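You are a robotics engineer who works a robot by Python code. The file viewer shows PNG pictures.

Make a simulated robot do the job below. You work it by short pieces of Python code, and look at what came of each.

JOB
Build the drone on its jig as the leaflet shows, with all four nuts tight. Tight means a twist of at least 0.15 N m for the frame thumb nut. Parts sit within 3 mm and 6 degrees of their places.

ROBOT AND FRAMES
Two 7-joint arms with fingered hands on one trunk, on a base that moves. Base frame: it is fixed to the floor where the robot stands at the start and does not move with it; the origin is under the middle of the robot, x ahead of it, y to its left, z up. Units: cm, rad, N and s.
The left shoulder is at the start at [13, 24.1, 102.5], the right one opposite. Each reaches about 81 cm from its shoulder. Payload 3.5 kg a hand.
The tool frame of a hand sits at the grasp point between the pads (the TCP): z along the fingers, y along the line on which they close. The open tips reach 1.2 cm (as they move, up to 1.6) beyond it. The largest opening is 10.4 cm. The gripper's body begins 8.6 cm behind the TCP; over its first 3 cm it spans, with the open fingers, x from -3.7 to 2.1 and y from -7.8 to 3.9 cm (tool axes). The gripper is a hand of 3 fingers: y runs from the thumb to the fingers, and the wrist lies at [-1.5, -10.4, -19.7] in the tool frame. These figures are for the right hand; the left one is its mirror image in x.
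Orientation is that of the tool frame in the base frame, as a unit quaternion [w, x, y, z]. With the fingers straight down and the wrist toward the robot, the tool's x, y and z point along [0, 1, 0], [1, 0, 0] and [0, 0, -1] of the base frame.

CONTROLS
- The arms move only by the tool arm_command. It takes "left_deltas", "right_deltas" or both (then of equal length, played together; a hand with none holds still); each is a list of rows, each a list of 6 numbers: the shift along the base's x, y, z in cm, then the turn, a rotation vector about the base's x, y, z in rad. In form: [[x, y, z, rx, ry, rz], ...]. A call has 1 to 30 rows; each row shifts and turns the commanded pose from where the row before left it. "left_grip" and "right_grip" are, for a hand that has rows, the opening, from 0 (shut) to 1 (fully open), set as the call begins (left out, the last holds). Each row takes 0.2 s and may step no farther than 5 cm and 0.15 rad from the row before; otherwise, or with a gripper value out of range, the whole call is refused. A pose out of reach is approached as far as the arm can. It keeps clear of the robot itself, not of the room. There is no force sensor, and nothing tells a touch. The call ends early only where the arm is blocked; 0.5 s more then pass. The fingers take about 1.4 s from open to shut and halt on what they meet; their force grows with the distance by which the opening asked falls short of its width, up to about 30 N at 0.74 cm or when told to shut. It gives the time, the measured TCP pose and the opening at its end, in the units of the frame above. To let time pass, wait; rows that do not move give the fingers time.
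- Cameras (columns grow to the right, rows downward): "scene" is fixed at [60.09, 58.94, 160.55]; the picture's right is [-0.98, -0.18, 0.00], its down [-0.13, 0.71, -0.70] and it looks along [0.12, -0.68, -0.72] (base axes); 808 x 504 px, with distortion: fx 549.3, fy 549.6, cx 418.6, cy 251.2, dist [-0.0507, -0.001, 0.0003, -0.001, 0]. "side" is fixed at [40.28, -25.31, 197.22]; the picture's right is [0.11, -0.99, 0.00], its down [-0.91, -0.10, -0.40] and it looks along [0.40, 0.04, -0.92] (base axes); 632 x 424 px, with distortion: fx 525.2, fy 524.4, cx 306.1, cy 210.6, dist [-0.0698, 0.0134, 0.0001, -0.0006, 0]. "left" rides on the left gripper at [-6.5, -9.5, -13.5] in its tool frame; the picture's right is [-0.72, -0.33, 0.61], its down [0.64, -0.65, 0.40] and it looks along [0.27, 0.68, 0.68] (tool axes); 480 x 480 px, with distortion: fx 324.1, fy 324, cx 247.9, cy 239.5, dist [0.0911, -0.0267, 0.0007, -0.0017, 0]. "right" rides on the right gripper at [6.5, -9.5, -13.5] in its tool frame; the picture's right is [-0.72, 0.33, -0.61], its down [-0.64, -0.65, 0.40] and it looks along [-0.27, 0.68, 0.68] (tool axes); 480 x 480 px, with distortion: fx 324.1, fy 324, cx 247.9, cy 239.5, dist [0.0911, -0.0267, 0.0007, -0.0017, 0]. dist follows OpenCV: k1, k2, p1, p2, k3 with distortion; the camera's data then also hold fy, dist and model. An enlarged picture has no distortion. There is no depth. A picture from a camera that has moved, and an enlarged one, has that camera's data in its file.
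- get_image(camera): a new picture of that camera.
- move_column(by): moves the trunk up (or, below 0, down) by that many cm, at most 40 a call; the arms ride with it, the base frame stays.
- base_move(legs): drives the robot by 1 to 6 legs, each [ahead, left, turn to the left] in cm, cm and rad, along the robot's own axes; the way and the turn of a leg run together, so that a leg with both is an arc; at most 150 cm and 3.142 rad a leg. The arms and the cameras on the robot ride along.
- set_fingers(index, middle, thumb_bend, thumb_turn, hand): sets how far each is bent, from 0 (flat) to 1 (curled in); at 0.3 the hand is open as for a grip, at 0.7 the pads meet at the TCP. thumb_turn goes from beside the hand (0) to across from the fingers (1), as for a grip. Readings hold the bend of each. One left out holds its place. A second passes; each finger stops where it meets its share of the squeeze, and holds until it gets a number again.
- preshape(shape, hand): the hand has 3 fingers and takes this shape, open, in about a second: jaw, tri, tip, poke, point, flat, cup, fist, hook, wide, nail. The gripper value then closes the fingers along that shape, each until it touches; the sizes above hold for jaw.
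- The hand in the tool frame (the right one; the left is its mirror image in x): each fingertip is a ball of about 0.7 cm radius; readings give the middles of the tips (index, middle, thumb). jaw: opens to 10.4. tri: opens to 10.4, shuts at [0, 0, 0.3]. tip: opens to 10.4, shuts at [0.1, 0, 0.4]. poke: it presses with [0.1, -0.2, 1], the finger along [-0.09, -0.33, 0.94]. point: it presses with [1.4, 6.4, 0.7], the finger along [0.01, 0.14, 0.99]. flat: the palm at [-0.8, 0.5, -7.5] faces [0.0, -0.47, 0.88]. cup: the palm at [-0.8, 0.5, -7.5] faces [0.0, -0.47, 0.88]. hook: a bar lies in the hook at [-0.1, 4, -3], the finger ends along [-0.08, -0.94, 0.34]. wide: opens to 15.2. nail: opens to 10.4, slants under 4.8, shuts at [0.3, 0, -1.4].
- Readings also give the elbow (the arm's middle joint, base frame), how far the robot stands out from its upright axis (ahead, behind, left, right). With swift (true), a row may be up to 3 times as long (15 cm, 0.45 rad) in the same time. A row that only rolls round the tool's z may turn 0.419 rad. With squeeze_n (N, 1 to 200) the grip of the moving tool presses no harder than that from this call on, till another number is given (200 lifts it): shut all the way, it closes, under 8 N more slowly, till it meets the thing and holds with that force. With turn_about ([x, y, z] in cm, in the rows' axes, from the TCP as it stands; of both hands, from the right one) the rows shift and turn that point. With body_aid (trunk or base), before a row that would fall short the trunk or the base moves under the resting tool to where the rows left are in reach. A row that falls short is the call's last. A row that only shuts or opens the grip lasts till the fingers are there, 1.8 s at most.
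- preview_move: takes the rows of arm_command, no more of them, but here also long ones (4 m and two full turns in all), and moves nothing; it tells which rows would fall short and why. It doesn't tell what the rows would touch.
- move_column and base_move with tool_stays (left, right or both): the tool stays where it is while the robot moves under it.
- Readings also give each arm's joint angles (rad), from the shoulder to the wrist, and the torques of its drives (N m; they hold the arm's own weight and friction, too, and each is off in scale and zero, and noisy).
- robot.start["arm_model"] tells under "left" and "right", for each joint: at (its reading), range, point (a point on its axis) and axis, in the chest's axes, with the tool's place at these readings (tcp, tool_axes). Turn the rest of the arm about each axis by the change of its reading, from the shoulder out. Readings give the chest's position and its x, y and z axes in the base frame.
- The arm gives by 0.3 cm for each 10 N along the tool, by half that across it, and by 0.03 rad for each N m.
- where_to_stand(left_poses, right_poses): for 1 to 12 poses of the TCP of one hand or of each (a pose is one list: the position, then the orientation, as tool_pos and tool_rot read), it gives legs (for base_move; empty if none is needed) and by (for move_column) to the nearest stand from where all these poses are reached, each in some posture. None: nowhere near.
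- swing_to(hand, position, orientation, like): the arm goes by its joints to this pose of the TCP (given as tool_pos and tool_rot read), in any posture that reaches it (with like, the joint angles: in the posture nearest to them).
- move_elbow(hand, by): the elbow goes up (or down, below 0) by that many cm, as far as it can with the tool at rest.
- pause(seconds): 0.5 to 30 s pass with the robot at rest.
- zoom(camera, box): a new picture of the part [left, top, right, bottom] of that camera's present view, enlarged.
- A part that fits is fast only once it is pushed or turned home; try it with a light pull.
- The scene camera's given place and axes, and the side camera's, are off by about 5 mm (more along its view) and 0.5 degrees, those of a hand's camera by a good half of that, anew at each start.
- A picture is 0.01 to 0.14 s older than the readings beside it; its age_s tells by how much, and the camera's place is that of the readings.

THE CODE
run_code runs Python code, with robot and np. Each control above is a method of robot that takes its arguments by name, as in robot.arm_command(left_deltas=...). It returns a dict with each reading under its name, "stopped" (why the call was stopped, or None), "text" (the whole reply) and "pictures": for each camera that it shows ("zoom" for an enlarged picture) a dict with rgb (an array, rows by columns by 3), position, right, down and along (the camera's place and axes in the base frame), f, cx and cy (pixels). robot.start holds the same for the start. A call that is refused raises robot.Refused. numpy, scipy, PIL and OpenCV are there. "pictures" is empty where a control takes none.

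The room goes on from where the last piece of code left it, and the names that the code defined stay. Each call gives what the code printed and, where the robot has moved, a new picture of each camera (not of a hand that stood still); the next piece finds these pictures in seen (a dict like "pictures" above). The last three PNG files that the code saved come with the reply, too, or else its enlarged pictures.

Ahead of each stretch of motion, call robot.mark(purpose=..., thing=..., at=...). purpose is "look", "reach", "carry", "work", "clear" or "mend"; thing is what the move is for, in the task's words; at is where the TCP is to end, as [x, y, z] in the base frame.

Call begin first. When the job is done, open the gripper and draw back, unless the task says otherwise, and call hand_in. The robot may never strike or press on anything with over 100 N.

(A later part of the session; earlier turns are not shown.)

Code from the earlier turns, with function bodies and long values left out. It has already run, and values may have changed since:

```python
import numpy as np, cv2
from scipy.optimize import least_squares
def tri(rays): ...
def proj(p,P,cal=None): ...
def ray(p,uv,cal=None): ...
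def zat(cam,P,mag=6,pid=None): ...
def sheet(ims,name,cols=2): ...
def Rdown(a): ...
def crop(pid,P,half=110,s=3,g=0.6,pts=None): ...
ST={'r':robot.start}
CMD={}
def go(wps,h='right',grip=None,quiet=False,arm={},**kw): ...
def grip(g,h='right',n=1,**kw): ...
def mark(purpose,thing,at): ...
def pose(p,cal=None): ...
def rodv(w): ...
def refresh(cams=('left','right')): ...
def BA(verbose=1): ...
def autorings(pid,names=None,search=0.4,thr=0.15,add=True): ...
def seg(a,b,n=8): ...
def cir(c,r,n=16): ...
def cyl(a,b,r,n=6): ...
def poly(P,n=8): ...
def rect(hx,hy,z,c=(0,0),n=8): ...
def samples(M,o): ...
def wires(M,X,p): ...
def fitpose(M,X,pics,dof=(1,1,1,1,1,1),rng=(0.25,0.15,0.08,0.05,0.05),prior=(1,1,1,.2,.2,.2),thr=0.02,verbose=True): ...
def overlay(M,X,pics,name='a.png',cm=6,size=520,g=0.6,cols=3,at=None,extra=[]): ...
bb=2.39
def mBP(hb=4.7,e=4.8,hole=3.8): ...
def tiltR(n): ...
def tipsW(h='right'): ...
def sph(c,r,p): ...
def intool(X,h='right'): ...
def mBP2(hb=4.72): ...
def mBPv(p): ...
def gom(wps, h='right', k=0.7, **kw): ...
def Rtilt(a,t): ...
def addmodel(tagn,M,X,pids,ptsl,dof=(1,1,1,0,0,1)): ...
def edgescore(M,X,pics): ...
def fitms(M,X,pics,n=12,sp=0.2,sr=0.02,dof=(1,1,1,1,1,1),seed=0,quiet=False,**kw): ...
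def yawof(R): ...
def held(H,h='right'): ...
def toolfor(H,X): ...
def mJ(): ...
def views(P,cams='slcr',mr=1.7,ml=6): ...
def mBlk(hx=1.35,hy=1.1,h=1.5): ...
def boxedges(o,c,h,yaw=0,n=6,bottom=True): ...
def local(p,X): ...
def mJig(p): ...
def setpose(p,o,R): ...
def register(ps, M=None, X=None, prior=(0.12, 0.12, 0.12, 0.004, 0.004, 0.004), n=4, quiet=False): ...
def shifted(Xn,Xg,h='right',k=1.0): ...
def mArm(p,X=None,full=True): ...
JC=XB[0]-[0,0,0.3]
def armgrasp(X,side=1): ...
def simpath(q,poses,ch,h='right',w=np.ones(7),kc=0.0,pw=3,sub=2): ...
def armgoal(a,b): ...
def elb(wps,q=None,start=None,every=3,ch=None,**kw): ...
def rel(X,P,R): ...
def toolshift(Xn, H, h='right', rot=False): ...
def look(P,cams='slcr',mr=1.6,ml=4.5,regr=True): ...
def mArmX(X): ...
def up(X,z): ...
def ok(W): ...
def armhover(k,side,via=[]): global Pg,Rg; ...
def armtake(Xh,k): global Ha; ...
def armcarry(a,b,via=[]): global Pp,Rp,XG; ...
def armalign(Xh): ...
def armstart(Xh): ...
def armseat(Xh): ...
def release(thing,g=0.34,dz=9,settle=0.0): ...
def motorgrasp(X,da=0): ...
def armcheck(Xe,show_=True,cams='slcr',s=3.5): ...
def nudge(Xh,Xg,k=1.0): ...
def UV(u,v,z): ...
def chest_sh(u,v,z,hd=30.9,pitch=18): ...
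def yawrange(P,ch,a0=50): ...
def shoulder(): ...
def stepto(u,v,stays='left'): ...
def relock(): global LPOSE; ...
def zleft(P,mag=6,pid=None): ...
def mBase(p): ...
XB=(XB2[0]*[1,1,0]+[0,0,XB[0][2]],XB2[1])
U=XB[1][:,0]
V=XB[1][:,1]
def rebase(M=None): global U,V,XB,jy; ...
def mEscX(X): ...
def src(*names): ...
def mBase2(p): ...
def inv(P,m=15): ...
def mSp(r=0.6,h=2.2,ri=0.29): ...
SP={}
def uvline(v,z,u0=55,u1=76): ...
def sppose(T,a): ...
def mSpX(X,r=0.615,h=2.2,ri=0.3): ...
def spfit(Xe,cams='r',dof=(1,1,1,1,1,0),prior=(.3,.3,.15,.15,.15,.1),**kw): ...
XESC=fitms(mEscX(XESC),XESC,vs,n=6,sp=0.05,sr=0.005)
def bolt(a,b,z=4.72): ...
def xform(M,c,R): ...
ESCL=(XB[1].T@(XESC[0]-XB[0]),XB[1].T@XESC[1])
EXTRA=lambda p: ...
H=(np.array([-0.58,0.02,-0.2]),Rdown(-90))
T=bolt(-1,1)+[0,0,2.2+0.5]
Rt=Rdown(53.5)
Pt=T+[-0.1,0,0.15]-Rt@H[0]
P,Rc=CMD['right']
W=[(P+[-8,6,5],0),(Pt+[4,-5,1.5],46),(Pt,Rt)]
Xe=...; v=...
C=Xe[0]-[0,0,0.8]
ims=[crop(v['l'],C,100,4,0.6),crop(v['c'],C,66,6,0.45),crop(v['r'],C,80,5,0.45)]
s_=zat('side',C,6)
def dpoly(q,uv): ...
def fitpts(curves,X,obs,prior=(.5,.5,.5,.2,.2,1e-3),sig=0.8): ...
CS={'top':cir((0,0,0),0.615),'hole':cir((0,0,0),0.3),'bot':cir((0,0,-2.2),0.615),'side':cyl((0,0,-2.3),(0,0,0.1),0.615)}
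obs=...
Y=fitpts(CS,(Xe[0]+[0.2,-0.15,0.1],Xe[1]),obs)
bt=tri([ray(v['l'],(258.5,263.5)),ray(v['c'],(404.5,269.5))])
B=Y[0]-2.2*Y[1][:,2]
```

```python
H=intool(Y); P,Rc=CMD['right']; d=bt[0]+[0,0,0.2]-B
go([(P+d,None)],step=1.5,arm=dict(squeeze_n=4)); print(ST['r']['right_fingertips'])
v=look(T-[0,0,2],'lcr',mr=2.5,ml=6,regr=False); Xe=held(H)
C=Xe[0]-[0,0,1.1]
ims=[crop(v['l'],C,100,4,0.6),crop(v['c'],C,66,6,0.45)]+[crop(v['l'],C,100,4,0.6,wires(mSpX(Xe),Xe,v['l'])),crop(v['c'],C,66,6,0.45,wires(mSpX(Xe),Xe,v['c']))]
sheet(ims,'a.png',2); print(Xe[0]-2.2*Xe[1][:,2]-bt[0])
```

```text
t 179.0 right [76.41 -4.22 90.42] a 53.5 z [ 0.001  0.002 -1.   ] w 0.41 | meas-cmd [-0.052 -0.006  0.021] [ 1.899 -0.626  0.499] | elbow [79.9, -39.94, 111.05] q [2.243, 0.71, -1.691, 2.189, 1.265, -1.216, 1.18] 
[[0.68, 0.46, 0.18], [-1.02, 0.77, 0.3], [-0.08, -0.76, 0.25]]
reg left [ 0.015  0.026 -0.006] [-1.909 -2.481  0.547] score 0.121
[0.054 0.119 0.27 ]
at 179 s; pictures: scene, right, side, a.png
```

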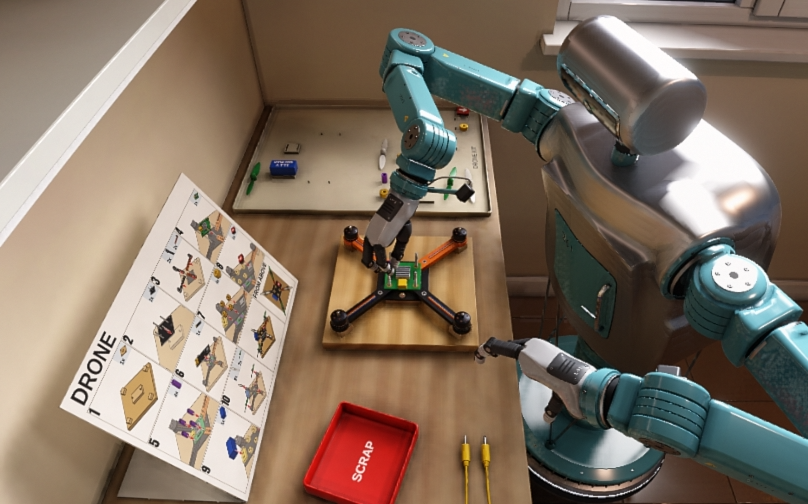

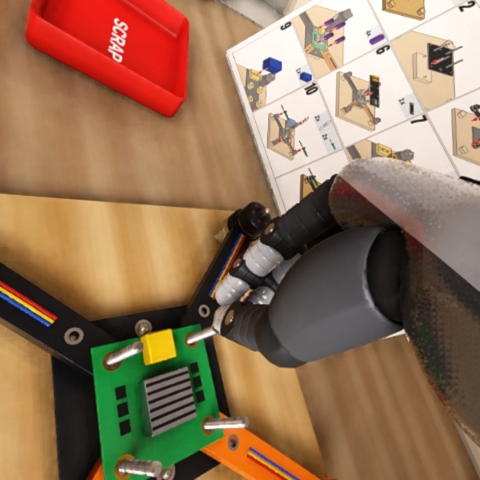

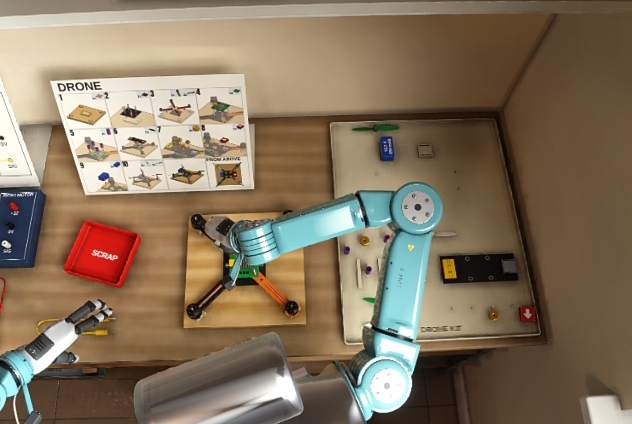

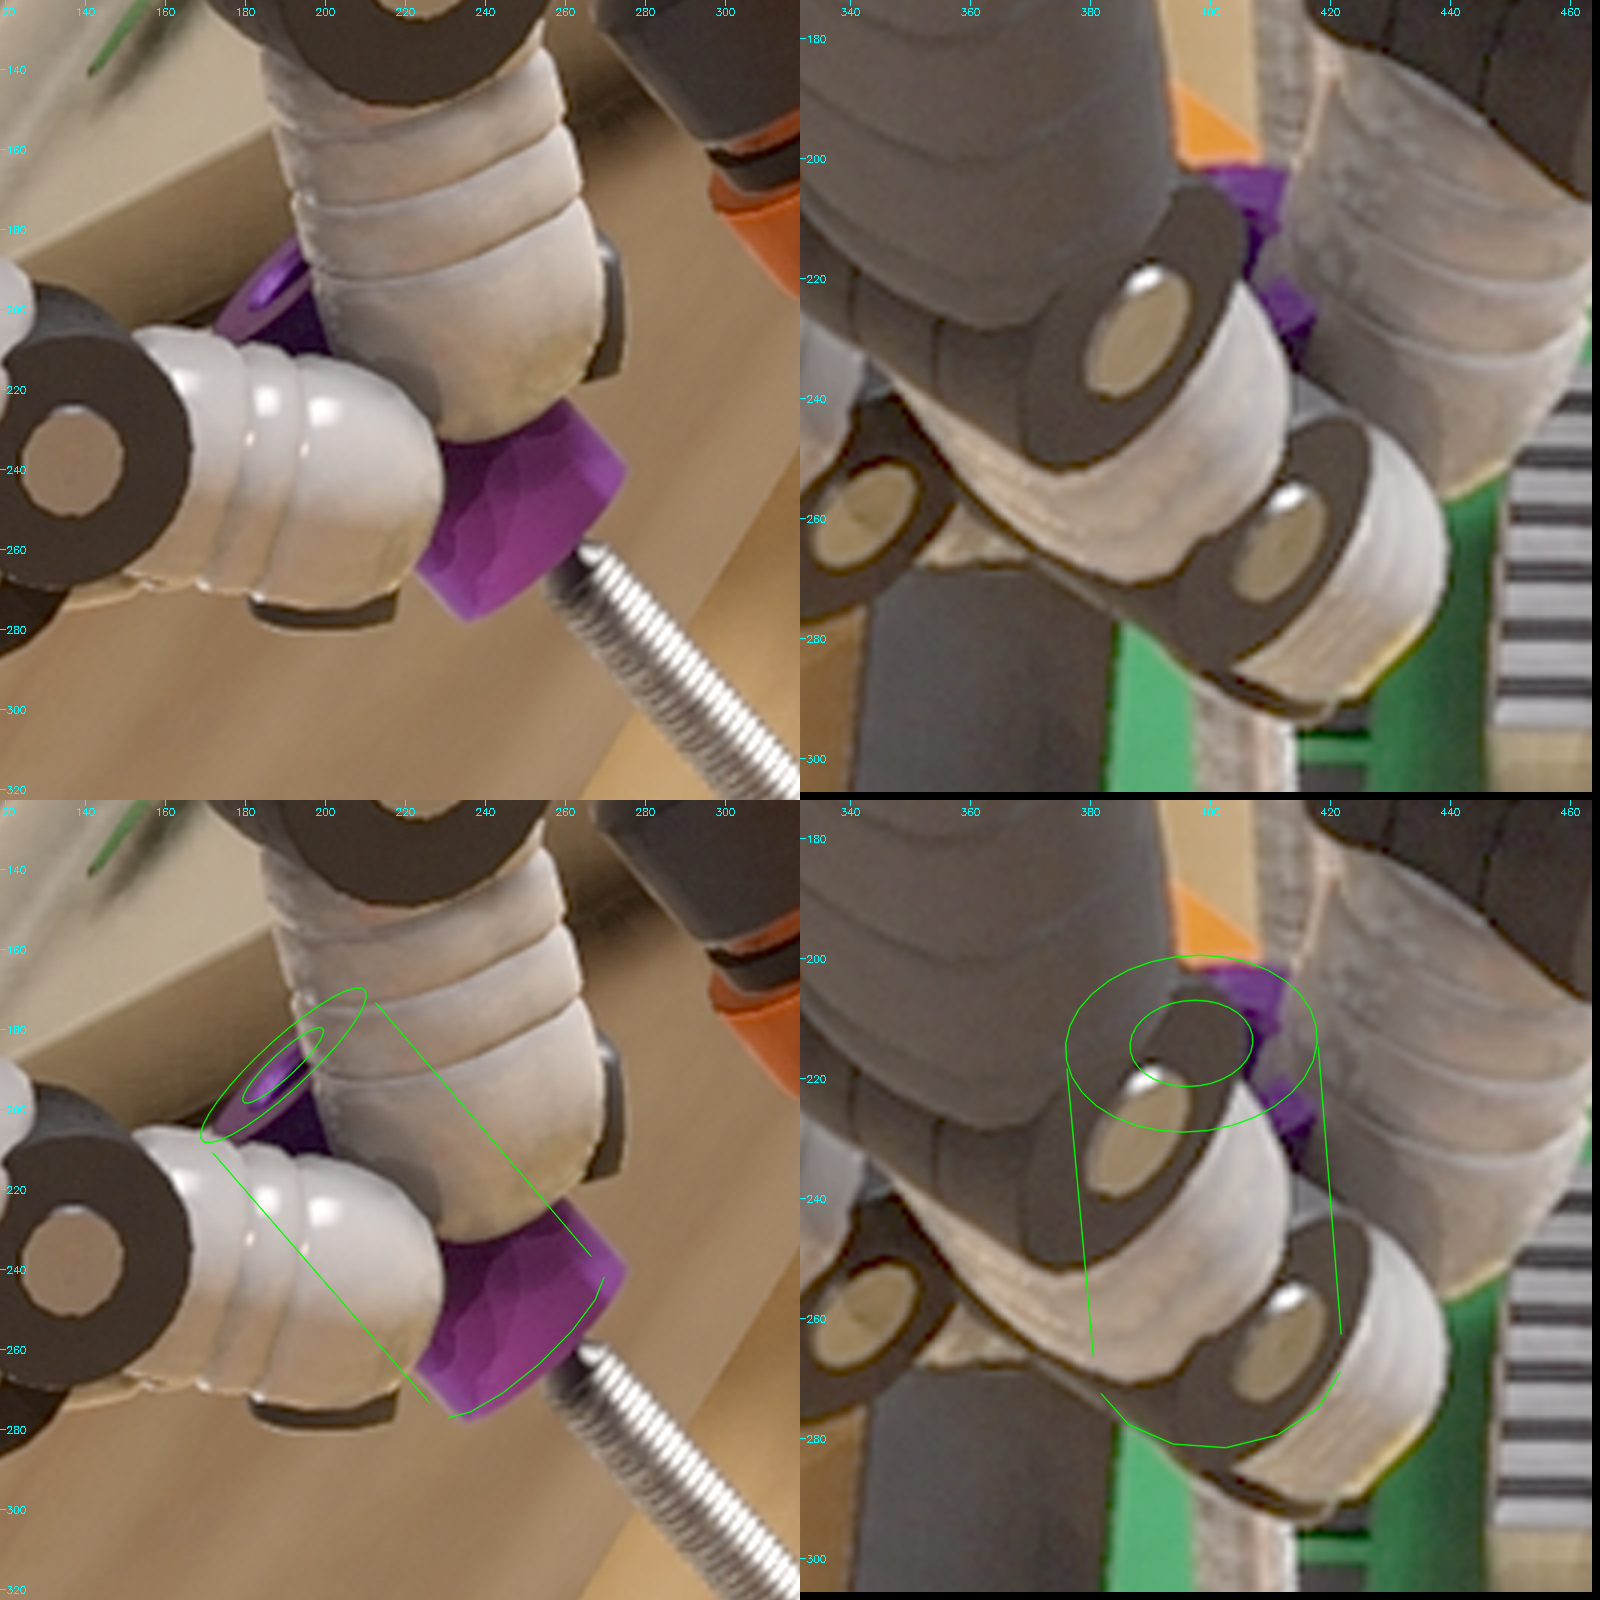

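```python
obs=[(v['l'],'bot',[(236.5,277.5),(249,270.5),(261,259.5),(270,249),(274.8,240.5)]),(v['l'],'side',[(222.5,264.5),(233,275.5),(261,222.5),(272,235.5)]),(v['l'],'top',[(174,202),(183,191.5),(192.5,182),(182,206.5),(196,195)]),
     (v['c'],'top',[(398,201.7),(404,201),(412,202),(411,230),(417,226)]),(v['c'],'hole',[(407,208.5),(411,215),(408,221)])]
Y=fitpts(CS,(Xe[0]+[0,-0.1,0],Xe[1]),obs,prior=(.3,.3,.3,.03,.03,1e-3))
B=Y[0]-2.2*Y[1][:,2]; print('bottom-bolt',B-bt[0],'axis',Y[1][:,2],'tool',intool(Y)[0])
print(proj(v['l'],bt[0]),proj(v['l'],B))
ims=[crop(v['l'],C,100,4,0.6,wires(mSpX(Y),Y,v['l'])+wires(mBase,XB,v['l'])),crop(v['c'],C,66,6,0.45,wires(mSpX(Y),Y,v['c']))]; sheet(ims,'a.png',2)
```

```text
res [ 0.8 -0.1 -0.7 -0.6  0.2 -0.9 -0.4  0.9  0.5  0.5 -0.5 -0.5  0.5  0.  -0.1  0.2  0.6  1.   0.5  1.1 -0.7 -0.3] sd [0.024 0.024 0.013 0.013 0.015 0.001]
bottom-bolt [-0.118  0.111  0.241] axis [ 0.038 -0.015  0.999] tool [-0.836 -0.142 -0.222]
[[259.841 262.089]] [[253.865 257.282]]
at 179 s; pictures: a.png
```

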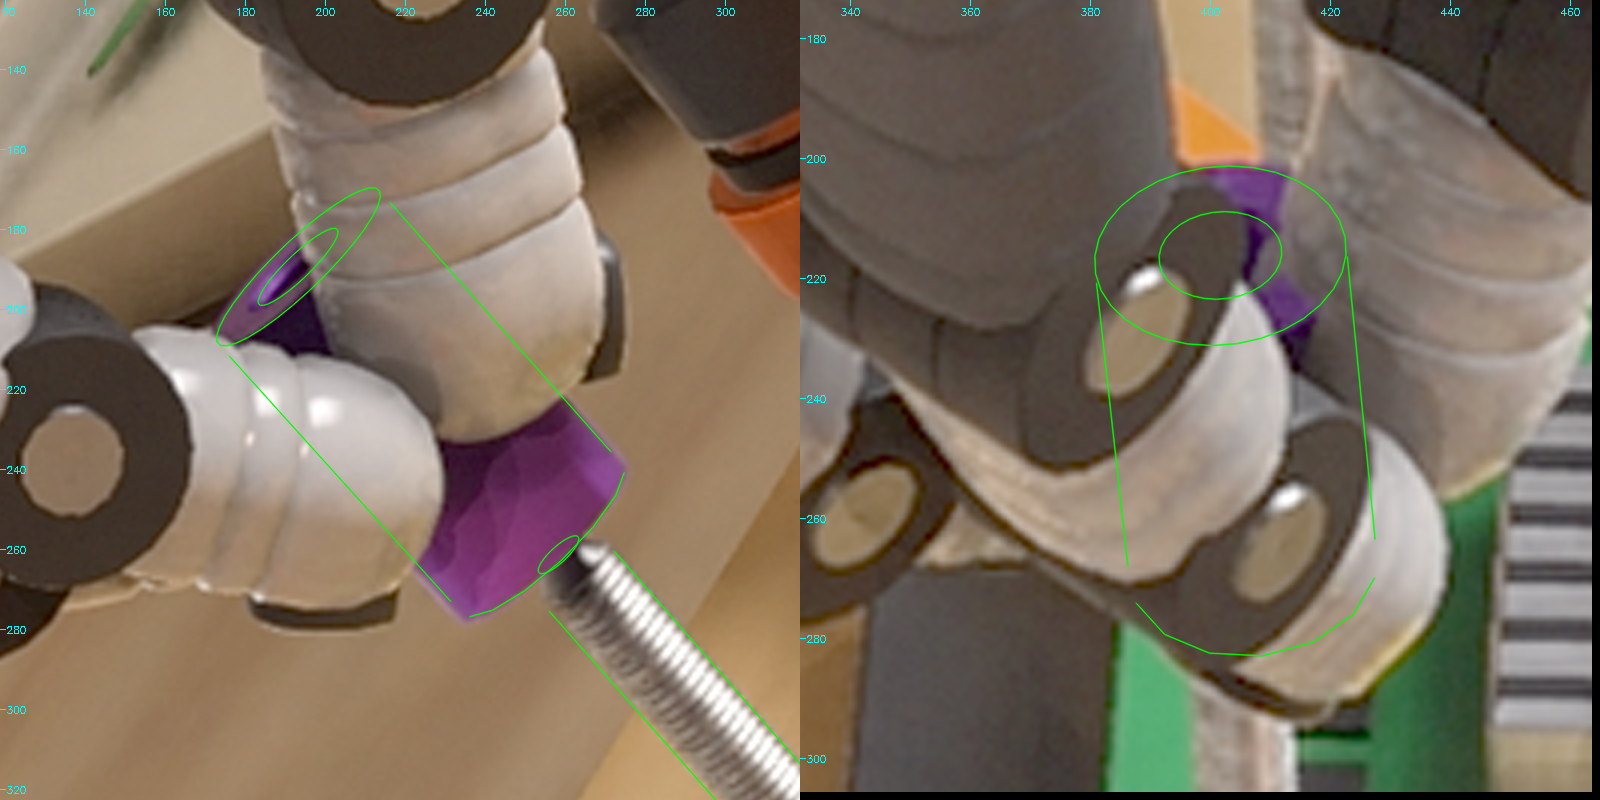

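```python
H=intool(Y); P,Rc=CMD['right']; d=np.array([0.085,-0.08,0])
go([(P+d+[0,0,-0.05],None),(P+d+[0,0,-0.9],None)],step=0.6,blend=0.05); print(ST['r']['right_fingertips'])
def spview(C,Xe=None):
    v=look(C,'lc',ml=6); ims=[crop(v['l'],C,130,3,0.6,None if Xe is None else wires(mSpX(Xe),Xe,v['l'])),crop(v['c'],C,97,4,0.45,None if Xe is None else wires(mSpX(Xe),Xe,v['c']))]; sheet(ims,'a.png',2); return v
Xe=held(H); v=spview(Xe[0]-[0,0,1.5],Xe)
```

```text
t 180.1 right [76.53 -4.42 89.49] a 53.6 z [ 0.003  0.001 -1.   ] w 0.36 | meas-cmd [-0.017 -0.126 -0.009] [ 1.273 -2.526  2.399] | elbow [80.31, -40.33, 110.3] q [2.224, 0.716, -1.702, 2.197, 1.237, -1.21, 1.19] 
[[0.56, 0.48, 0.23], [-1.11, 0.82, 0.37], [-0.03, -0.88, 0.22]]
reg left [ 0.08  -0.043 -0.019] [-2.365 -4.645  1.597] score 0.123
at 180 s; pictures: scene, right, side, a.png
```

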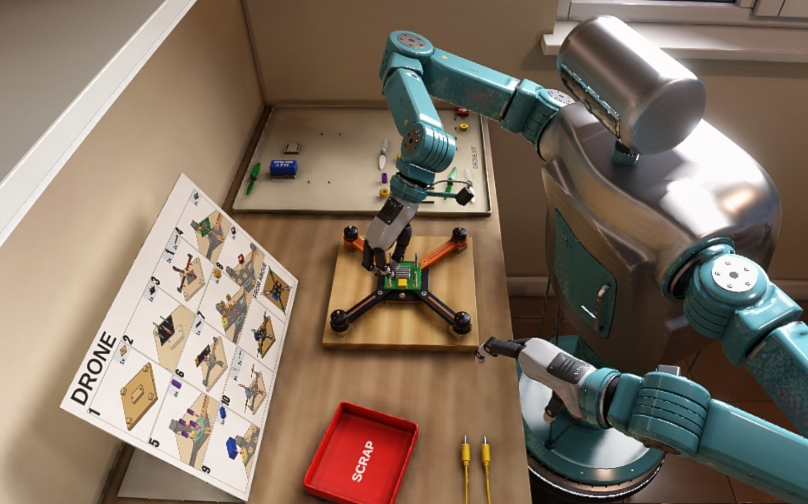

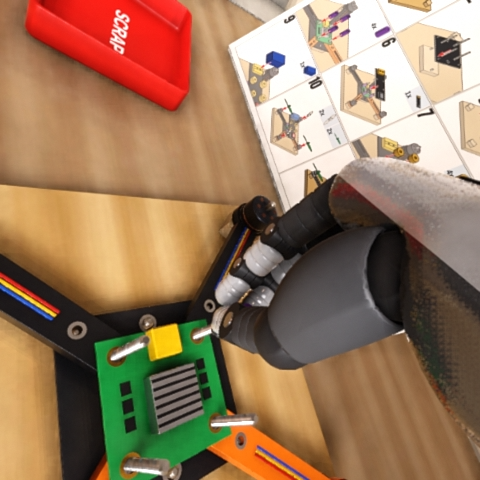

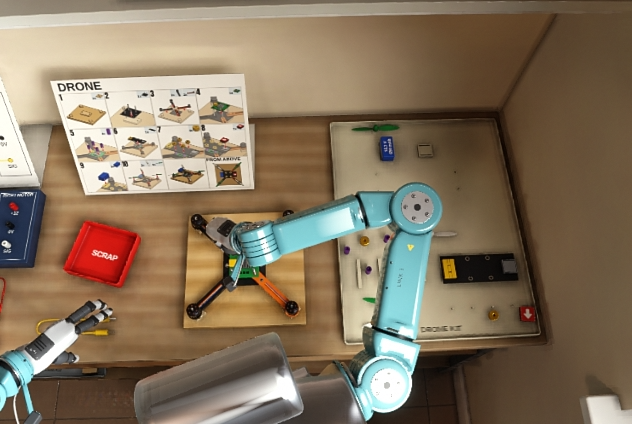

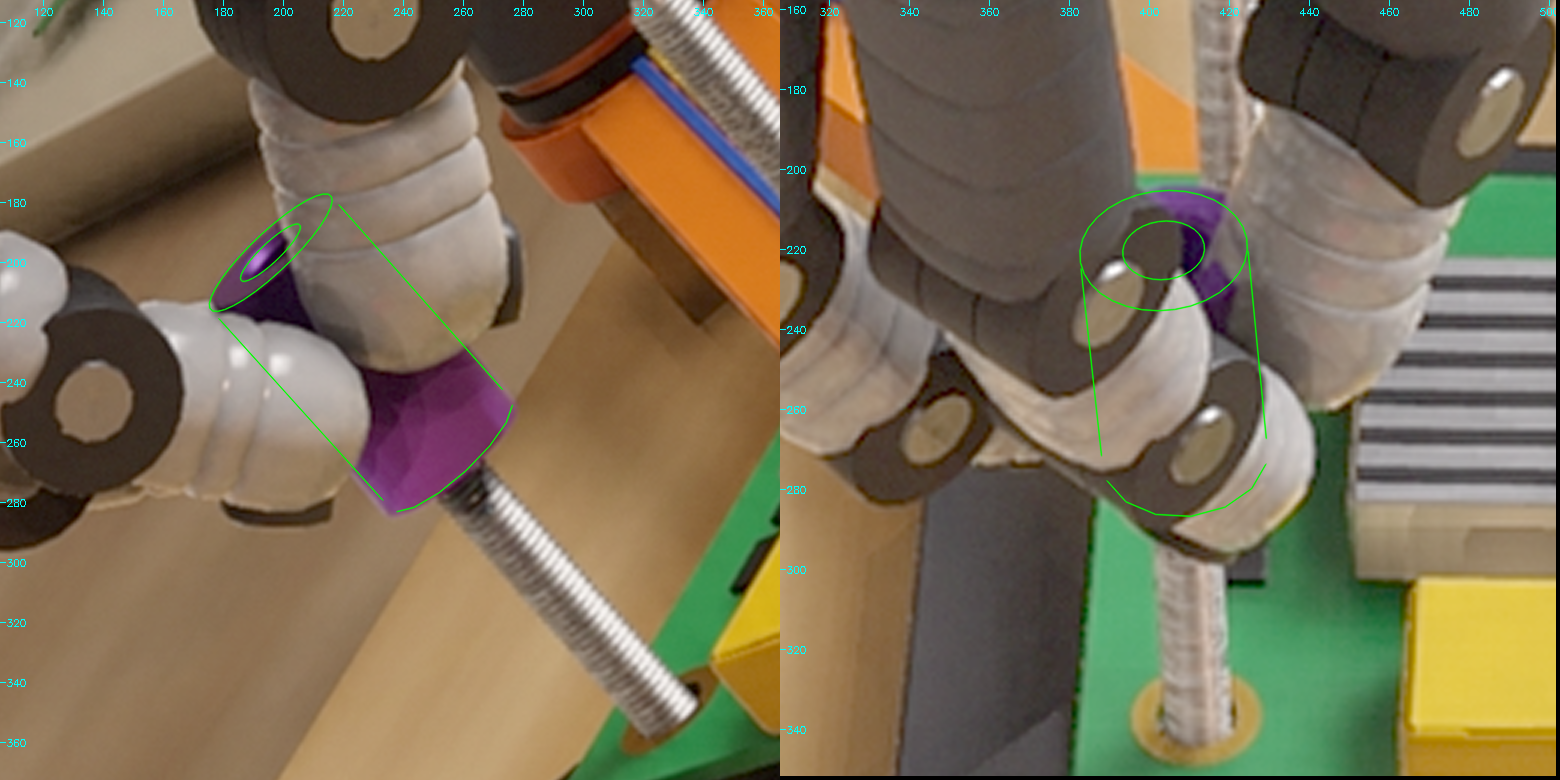

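```python
P,Rc=CMD['right']
go([(P+[0,0.04,-2.65],None)],step=1.5)
Xe=held(H); print(Xe[0]-XB[0]); v=spview(Xe[0]-[0,0,0.5],Xe)
```

```text
t 181.3 right [76.36 -4.25 86.75] a 53.5 z [ 0.003  0.001 -1.   ] w 0.34 | meas-cmd [-0.187  0.004 -0.099] [ 1.273 -2.525  0.499] | elbow [80.76, -39.96, 109.33] q [2.213, 0.712, -1.759, 2.22, 1.169, -1.175, 1.237] 
[1.947 2.733 3.432]
reg left [ 0.144  0.013 -0.018] [-3.385 -2.788  0.449] score 0.121
at 181 s; pictures: scene, right, side, a.png
```

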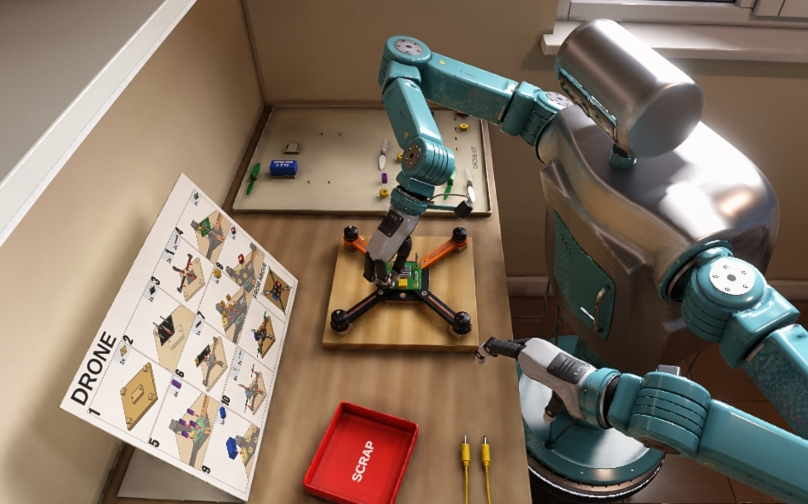

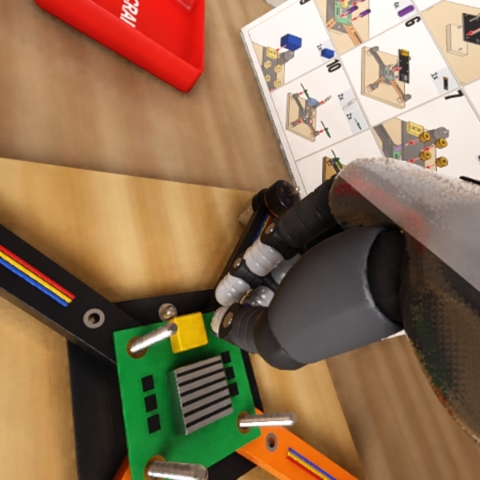

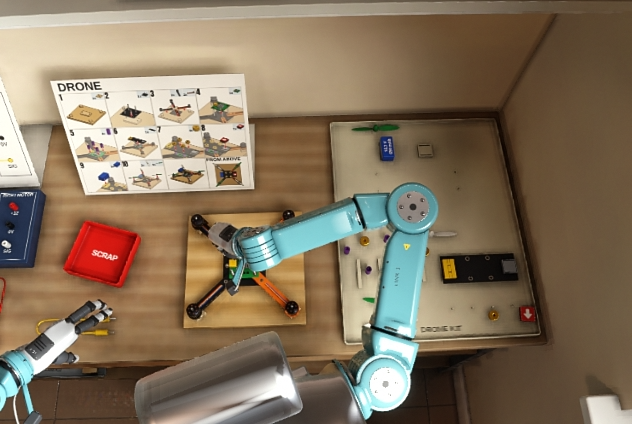

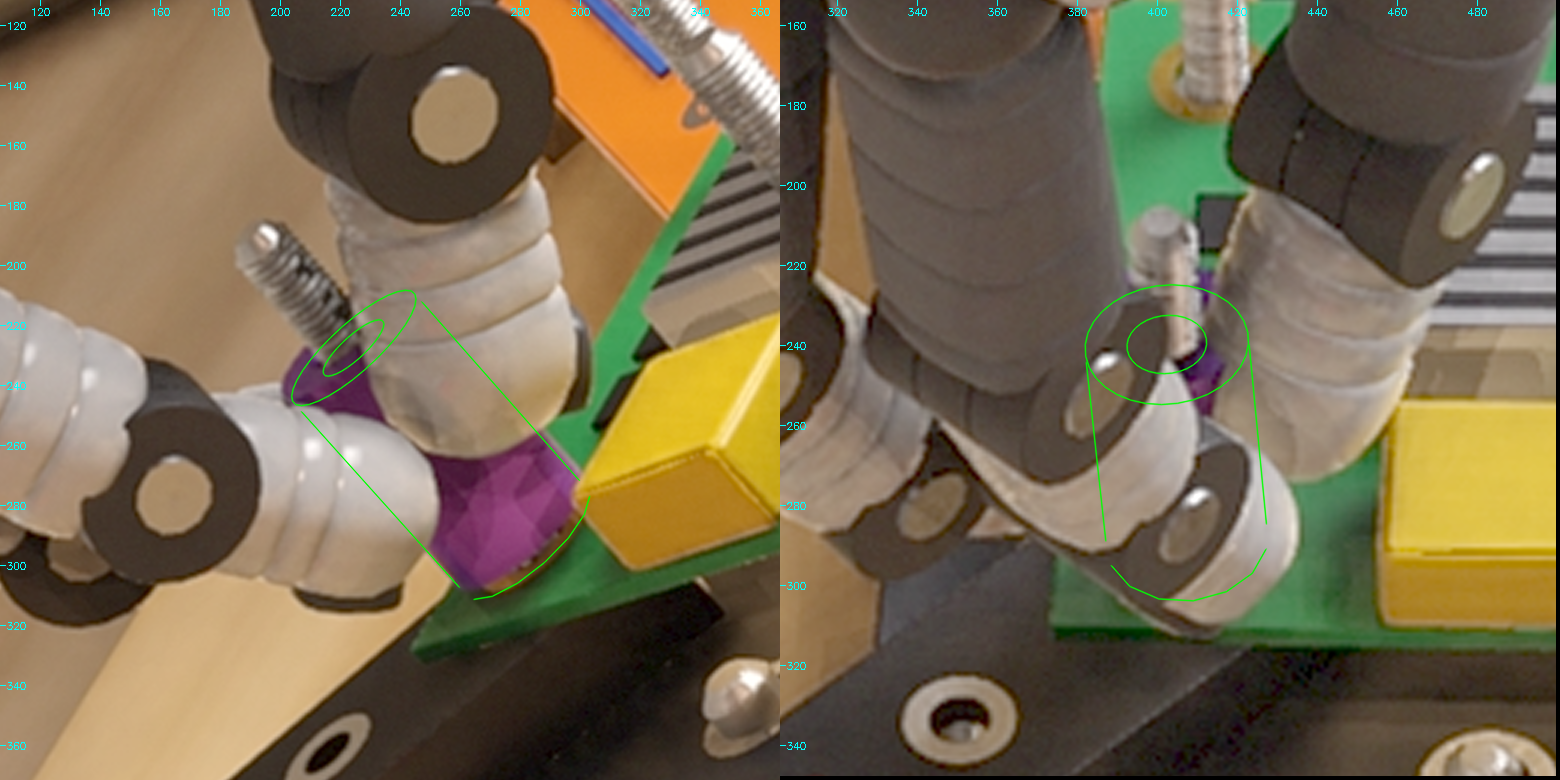

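```python
P,Rc=CMD['right']; mark('clear','spacer',P+[0,0,5.3]); grip(0.2,squeeze_n=12)
HS=np.array([-0.2,0.15,-0.25])
OFF=np.array([-0.15,0.05,0.1])
Pg,Rg=sppose(SP['sp1']+OFF,8.5); s=shoulder(); d=(41.5-s[0])*U+(31-s[1])*V
mark('reach','spacer',Pg)
W=[(P+[0,0,5.3],None),(Pg-d+[0,0,8],Rg)]
if ok(W):
    go(W,blend=2.0); stepto(41.5,31)
    relock()
    vs=views(JC+[0,0,2],'lc'); overlay(mBase,XB,vs,cm=6,size=700,at=JC+[0,0,2])
```

```text
t 182.7 right [76.37 -4.26 86.79] a 53.4 z [ 0.001  0.002 -1.   ] w 2.04 | meas-cmd [-0.177 -0.006 -0.059] [ 1.898 -0.626 -1.399] | elbow [80.76, -39.96, 109.33] q [2.213, 0.714, -1.759, 2.22, 1.169, -1.175, 1.236] 
  tips [[0.63, 1.7, 0.41], [-1.1, 1.7, 0.41], [-0.01, -1.79, 0.31]] [0.62, 0.62, 0.62, 1.0]
12 rows: every row is in reach
elbow min z 103 max u 68 end [ 73. -58. 103.] min margins [0.74 1.12 0.86 0.28 1.55 0.54 1.8 ] q end [ 1.9   1.39 -1.31  2.03  1.15 -1.47  1.  ]
t 185.5 right [ 95.94 -30.87  90.28] a 8.8 z [-0.002  0.001 -1.   ] w 2.11 | meas-cmd [-0.012 -0.155 -0.066] [1.306 1.515 4.54 ] | elbow [72.86, -58.2, 105.08] q [2.25, 1.391, -1.723, 2.025, 1.173, -1.388, 1.033] 
stand [13.4, -22.56, 0.536] [41.363 31.296] [53.93, 18.61, 95.14] None
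t 189.2 right [ 81.89 -29.95  90.23] a 8.8 z [ 0.  0. -1.] w 2.11 | meas-cmd [0. 0. 0.] [0. 0. 0.] | elbow [58.76, -57.44, 105.11] q [2.25, 1.391, -1.723, 2.026, 1.171, -1.388, 1.033] 
reg left [ 0.086 -0.211 -0.053] [-6.877 -2.373 -4.73 ] score 0.136
at 189 s; pictures: scene, right, side, a.png
```

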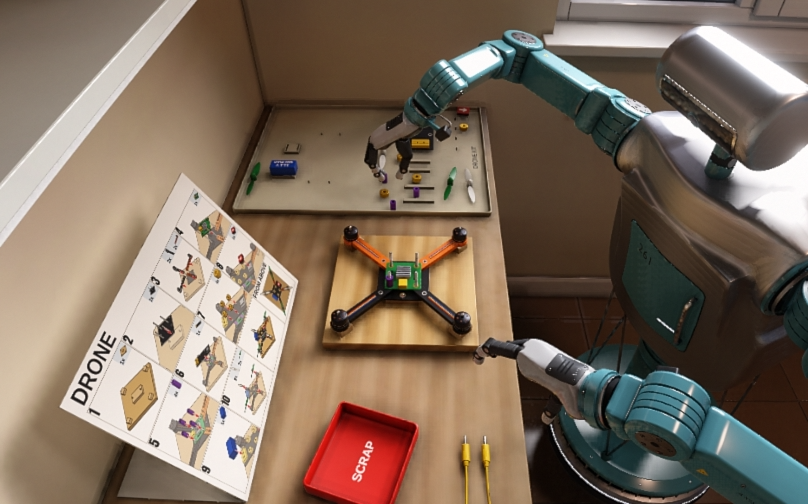

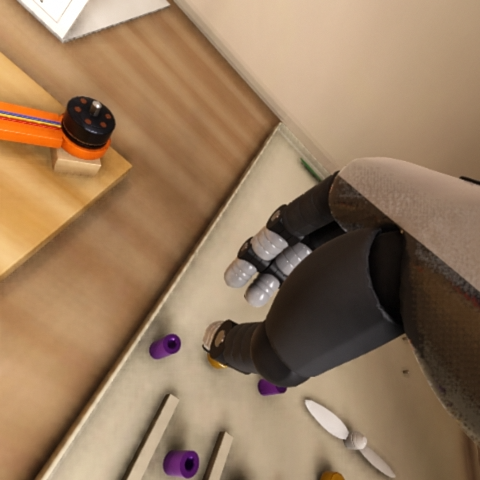

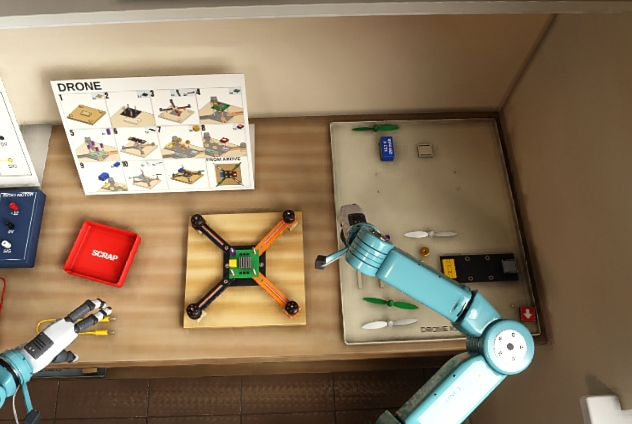

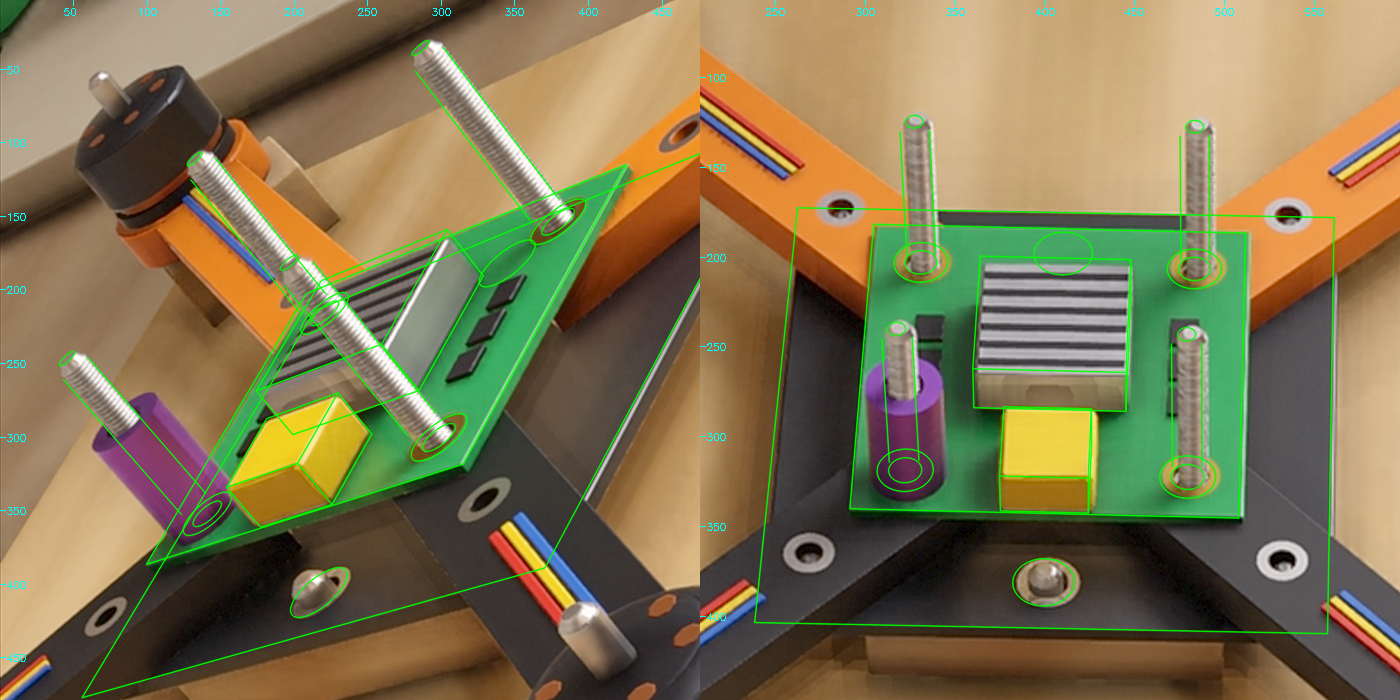

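```python
def rebase2():
    global XESC,ESCL
    rebase(); vs=views(JC+[0,0,2],'sc'); XESC=fitms(mEscX(XESC),XESC,vs,n=6,sp=0.05,sr=0.004,dof=(1,1,0,0,0,1),quiet=True); ESCL=(XB[1].T@(XESC[0]-XB[0]),XB[1].T@XESC[1]); relock()
rebase2()
def sploc(n,z=None,pic=True):
    refresh(); X=(SP[n]+OFF,np.eye(3)); vs=views(X[0]-[0,0,1],'cr',mr=3)
    X1=fitms(mSpX(X),X,vs[1:],dof=(1,1,0,0,0,0),n=14,sp=0.25); print('in tool',intool(X1)[0],'off',X1[0]-SP[n])
    if pic: overlay(mSpX(X1),X1,vs,cm=4,size=650,at=X1[0]-[0,0,0.3])
    return X1
X1=sploc('sp1',pic=False)
Pg,Rg=toolshift(X1,HS)
go([(Pg+[0,0,1.9],8.5)],grip=0.24,step=3)
X1=sploc('sp1')
```

```text
fit [74.923 -7.625 83.541] yaw -81.33 z [0. 0. 1.] inl [(311, 356), (282, 319)] sd [0.004 0.004 0.001]
reg left [-0.004 -0.217 -0.04 ] [-5.711 -4.43  -1.238] score 0.136
fit [ 81.732 -30.359  82.596] yaw 0.00 z [0. 0. 1.] inl [(51, 58)] sd [0.009 0.008]
in tool [-0.38  -0.218  7.634] off [-0.053  0.141  0.1  ]
t 190.3 right [ 81.33 -30.24  84.32] a 8.8 z [ 0.  0. -1.] w 2.46 | meas-cmd [-0.223 -0.056  0.074] [0.   0.   4.54] | elbow [58.16, -58.27, 103.88] q [2.117, 1.431, -1.777, 2.08, 1.04, -1.262, 1.117] 
fit [ 81.645 -30.51   82.596] yaw 0.00 z [0. 0. 1.] inl [(48, 56)] sd [0.01  0.008]
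in tool [-0.315  0.27   1.724] off [-0.14 -0.01  0.1 ]
at 190 s; pictures: scene, right, side, a.png
```

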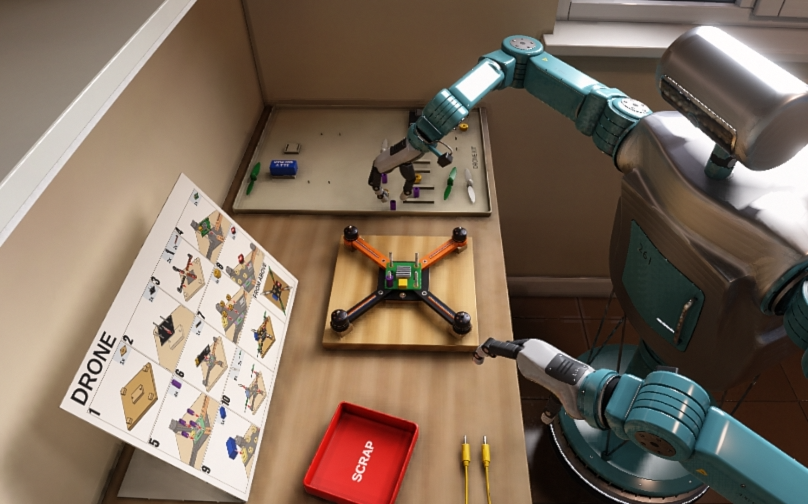

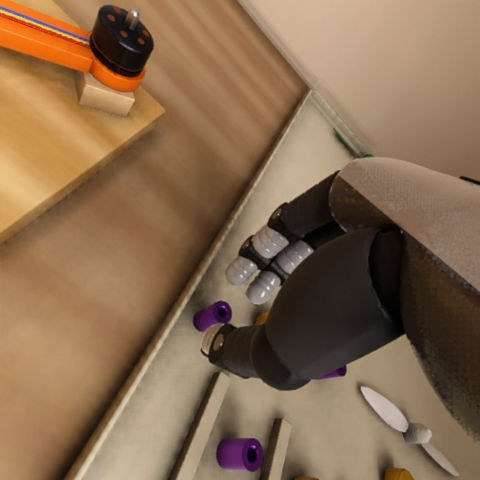

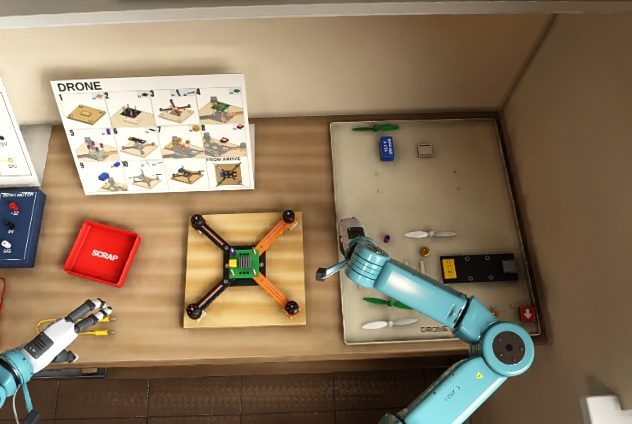

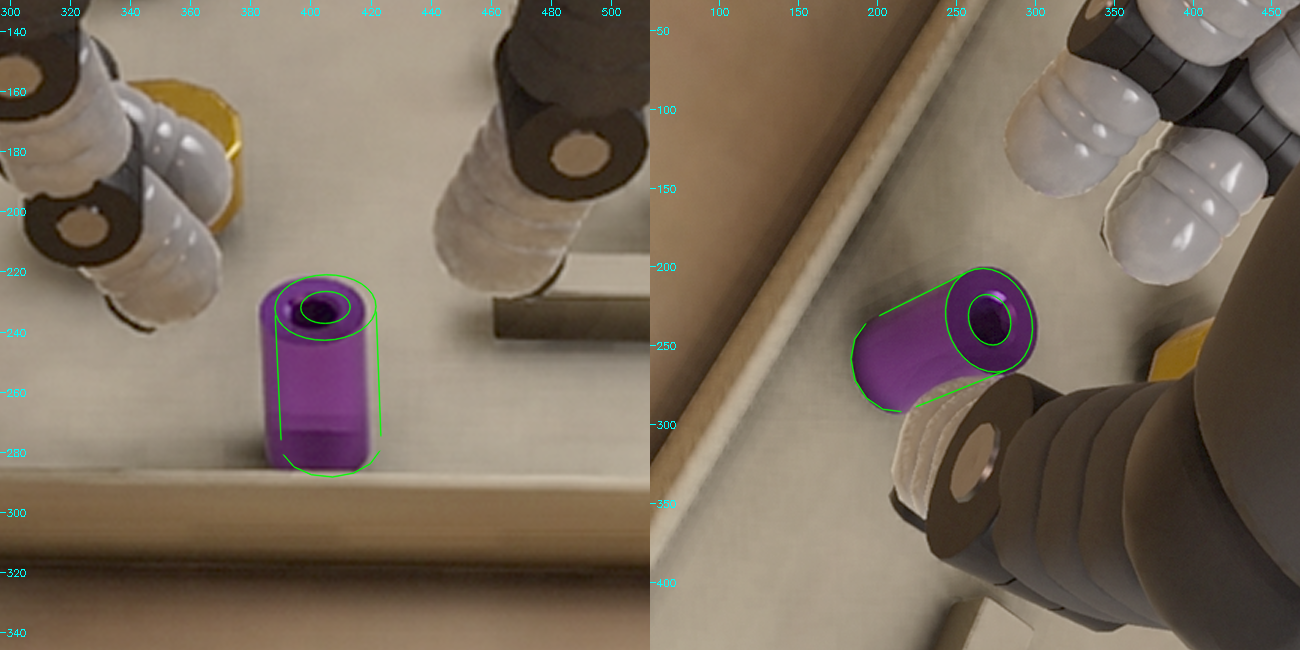

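```python
Pg,Rg=toolshift(X1,HS)
go([(Pg,None)],step=2)
grip(0.045,squeeze_n=12)
H=(np.array([-0.27,0.15,-0.2]),Rdown(-90))
refresh(); Xe=held(H); vs=views(Xe[0]-[0,0,1],'cr',mr=3)
overlay(mSpX(Xe),Xe,vs,cm=3.5,size=700,at=Xe[0]-[0,0,0.5])
```

```text
t 191.3 right [ 81.7  -30.28  82.38] a 8.8 z [ 0.  0. -1.] w 2.46 | meas-cmd [ 0.01  -0.001  0.109] [0.   0.   4.54] | elbow [58.36, -57.91, 103.41] q [2.07, 1.428, -1.794, 2.072, 0.995, -1.213, 1.145] 
t 192.8 right [ 81.7  -30.29  82.39] a 8.8 z [ 0.  0. -1.] w 0.96 | meas-cmd [ 0.01  -0.011  0.119] [0.   0.   4.54] | elbow [58.36, -57.91, 103.41] q [2.07, 1.428, -1.794, 2.072, 0.995, -1.213, 1.145] 
  tips [[0.56, 0.94, 0.29], [-1.17, 0.93, 0.34], [0.01, -0.94, 0.22]] [0.7, 0.69, 0.66, 1.0]
at 193 s; pictures: scene, right, side, a.png
```

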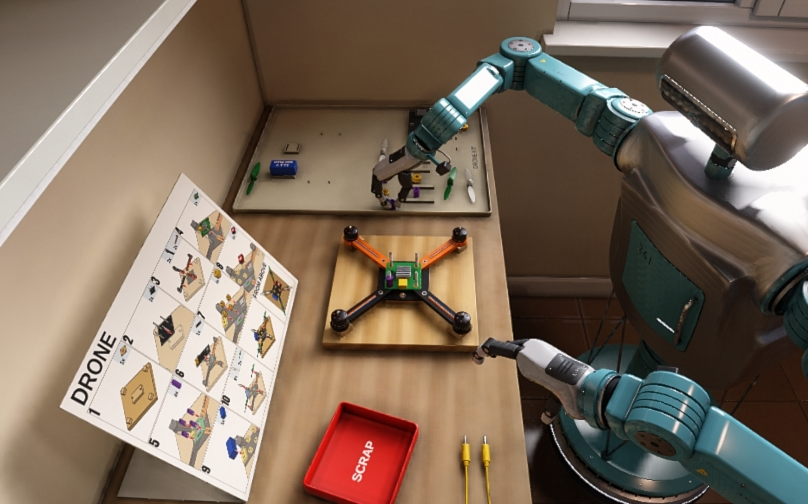

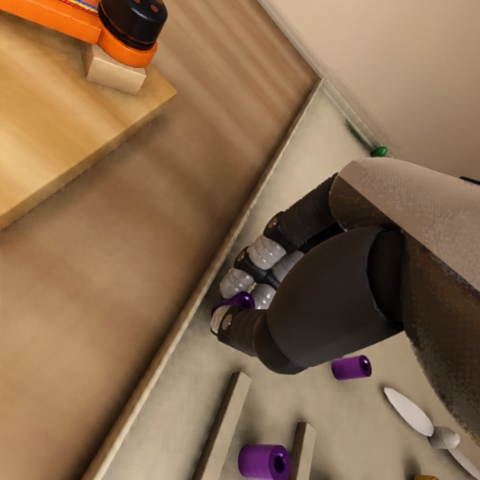

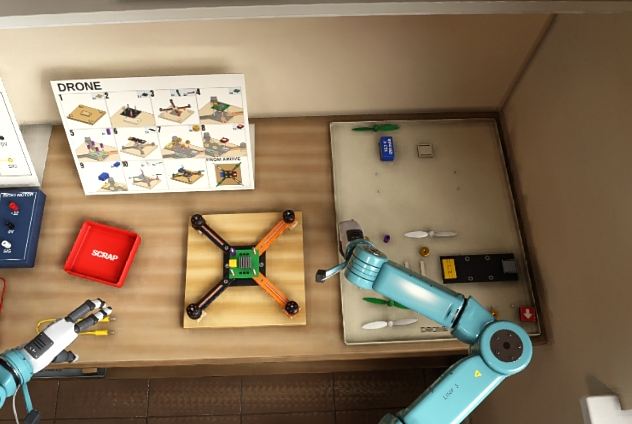

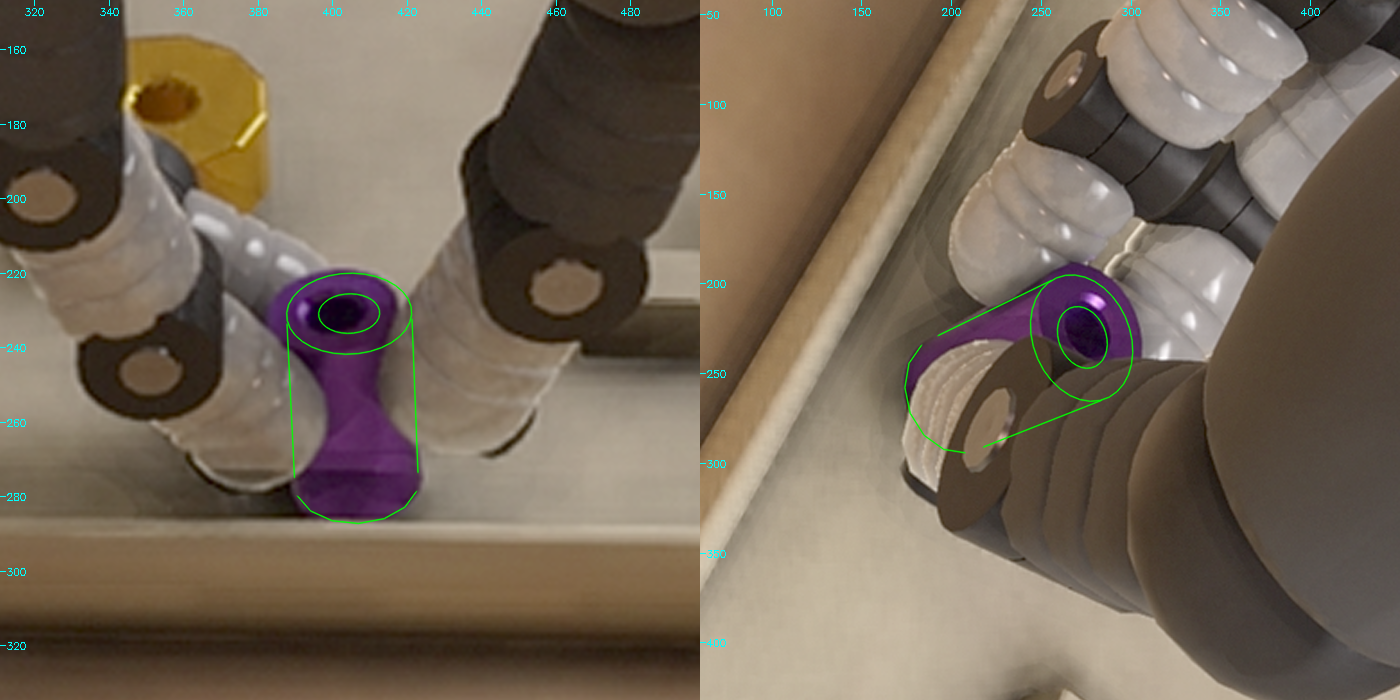

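```python
def spcarry(a,b,hd=8.5,gap=0.45):
    global BT
    BT=bolt(a,b); Rt=Rdown(hd); Pt=BT+[0,0,2.2+gap]+OFF-Rt@H[0]; P,Rc=CMD['right']
    mark('carry','spacer',Pt-[0,0,3.8])
    d=(P-Pt)*[1,1,0]; d/=np.linalg.norm(d)
    W=[(P+[0,0,4],None),(Pt+7*d+[0,0,1.6],Rt),(Pt+1.2*d+[0,0,1.2],Rt),(Pt,Rt)]
    if ok(W): go(W)
def spcheck(Xe,cams='lcr'):
    v=look(Xe[0]-[0,0,1.5],cams,mr=2.5,ml=6,regr=False)
    vs=[v[c] for c in cams if c!='r']
    Y=fitms(mSpX(Xe),Xe,vs,dof=(1,1,1,1,1,0),n=24,sp=0.12,sr=0.04,prior=(.3,.3,.3,.1,.1,.1),rng=(0.15,0.1,0.06,0.04))
    B=Y[0]-2.2*Y[1][:,2]; print('bottom-bolt',B-BT,'top-bolt',Y[0]-BT,'tool',intool(Y)[0],ST['r']['right_fingertips'])
    overlay(mSpX(Y),Y,list(v.values()),cm=2.8,size=620,at=Y[0]-[0,0,1.5],extra=[(mBase,XB)]); return Y,v
spcarry(1,1); Y,v=spcheck(up(held(H),-0.1))
```

```text
9 rows: every row is in reach
elbow min z 103 max u 66 end [ 67. -40. 104.] min margins [0.92 1.14 0.84 0.44 1.76 0.29 1.6 ] q end [ 1.93  0.74 -1.36  1.86  1.02 -1.72  1.4 ]
t 195.1 right [77.1  -9.39 90.76] a 8.8 z [ 0.  0. -1.] w 0.66 | meas-cmd [-0.207 -0.058 -0.051] [0.   0.   4.54] | elbow [66.48, -40.57, 109.64] q [2.192, 0.752, -1.705, 1.871, 1.166, -1.529, 1.499] 
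reg left [ 0.07  -0.052 -0.05 ] [-4.43  -6.338 -3.318] score 0.114
fit [77.586 -9.576 90.99 ] yaw 98.92 z [ 0.074 -0.     0.997] inl [(42, 49), (51, 57)] sd [0.015 0.018 0.011 0.012 0.012]
bottom-bolt [-0.222  0.052  0.535] top-bolt [-0.059  0.052  2.729] tool [-0.257  0.453 -0.23 ] [[0.61, 0.94, 0.39], [-1.11, 0.94, 0.3], [0.01, -0.94, 0.22]]
at 195 s; pictures: scene, right, side, a.png
```

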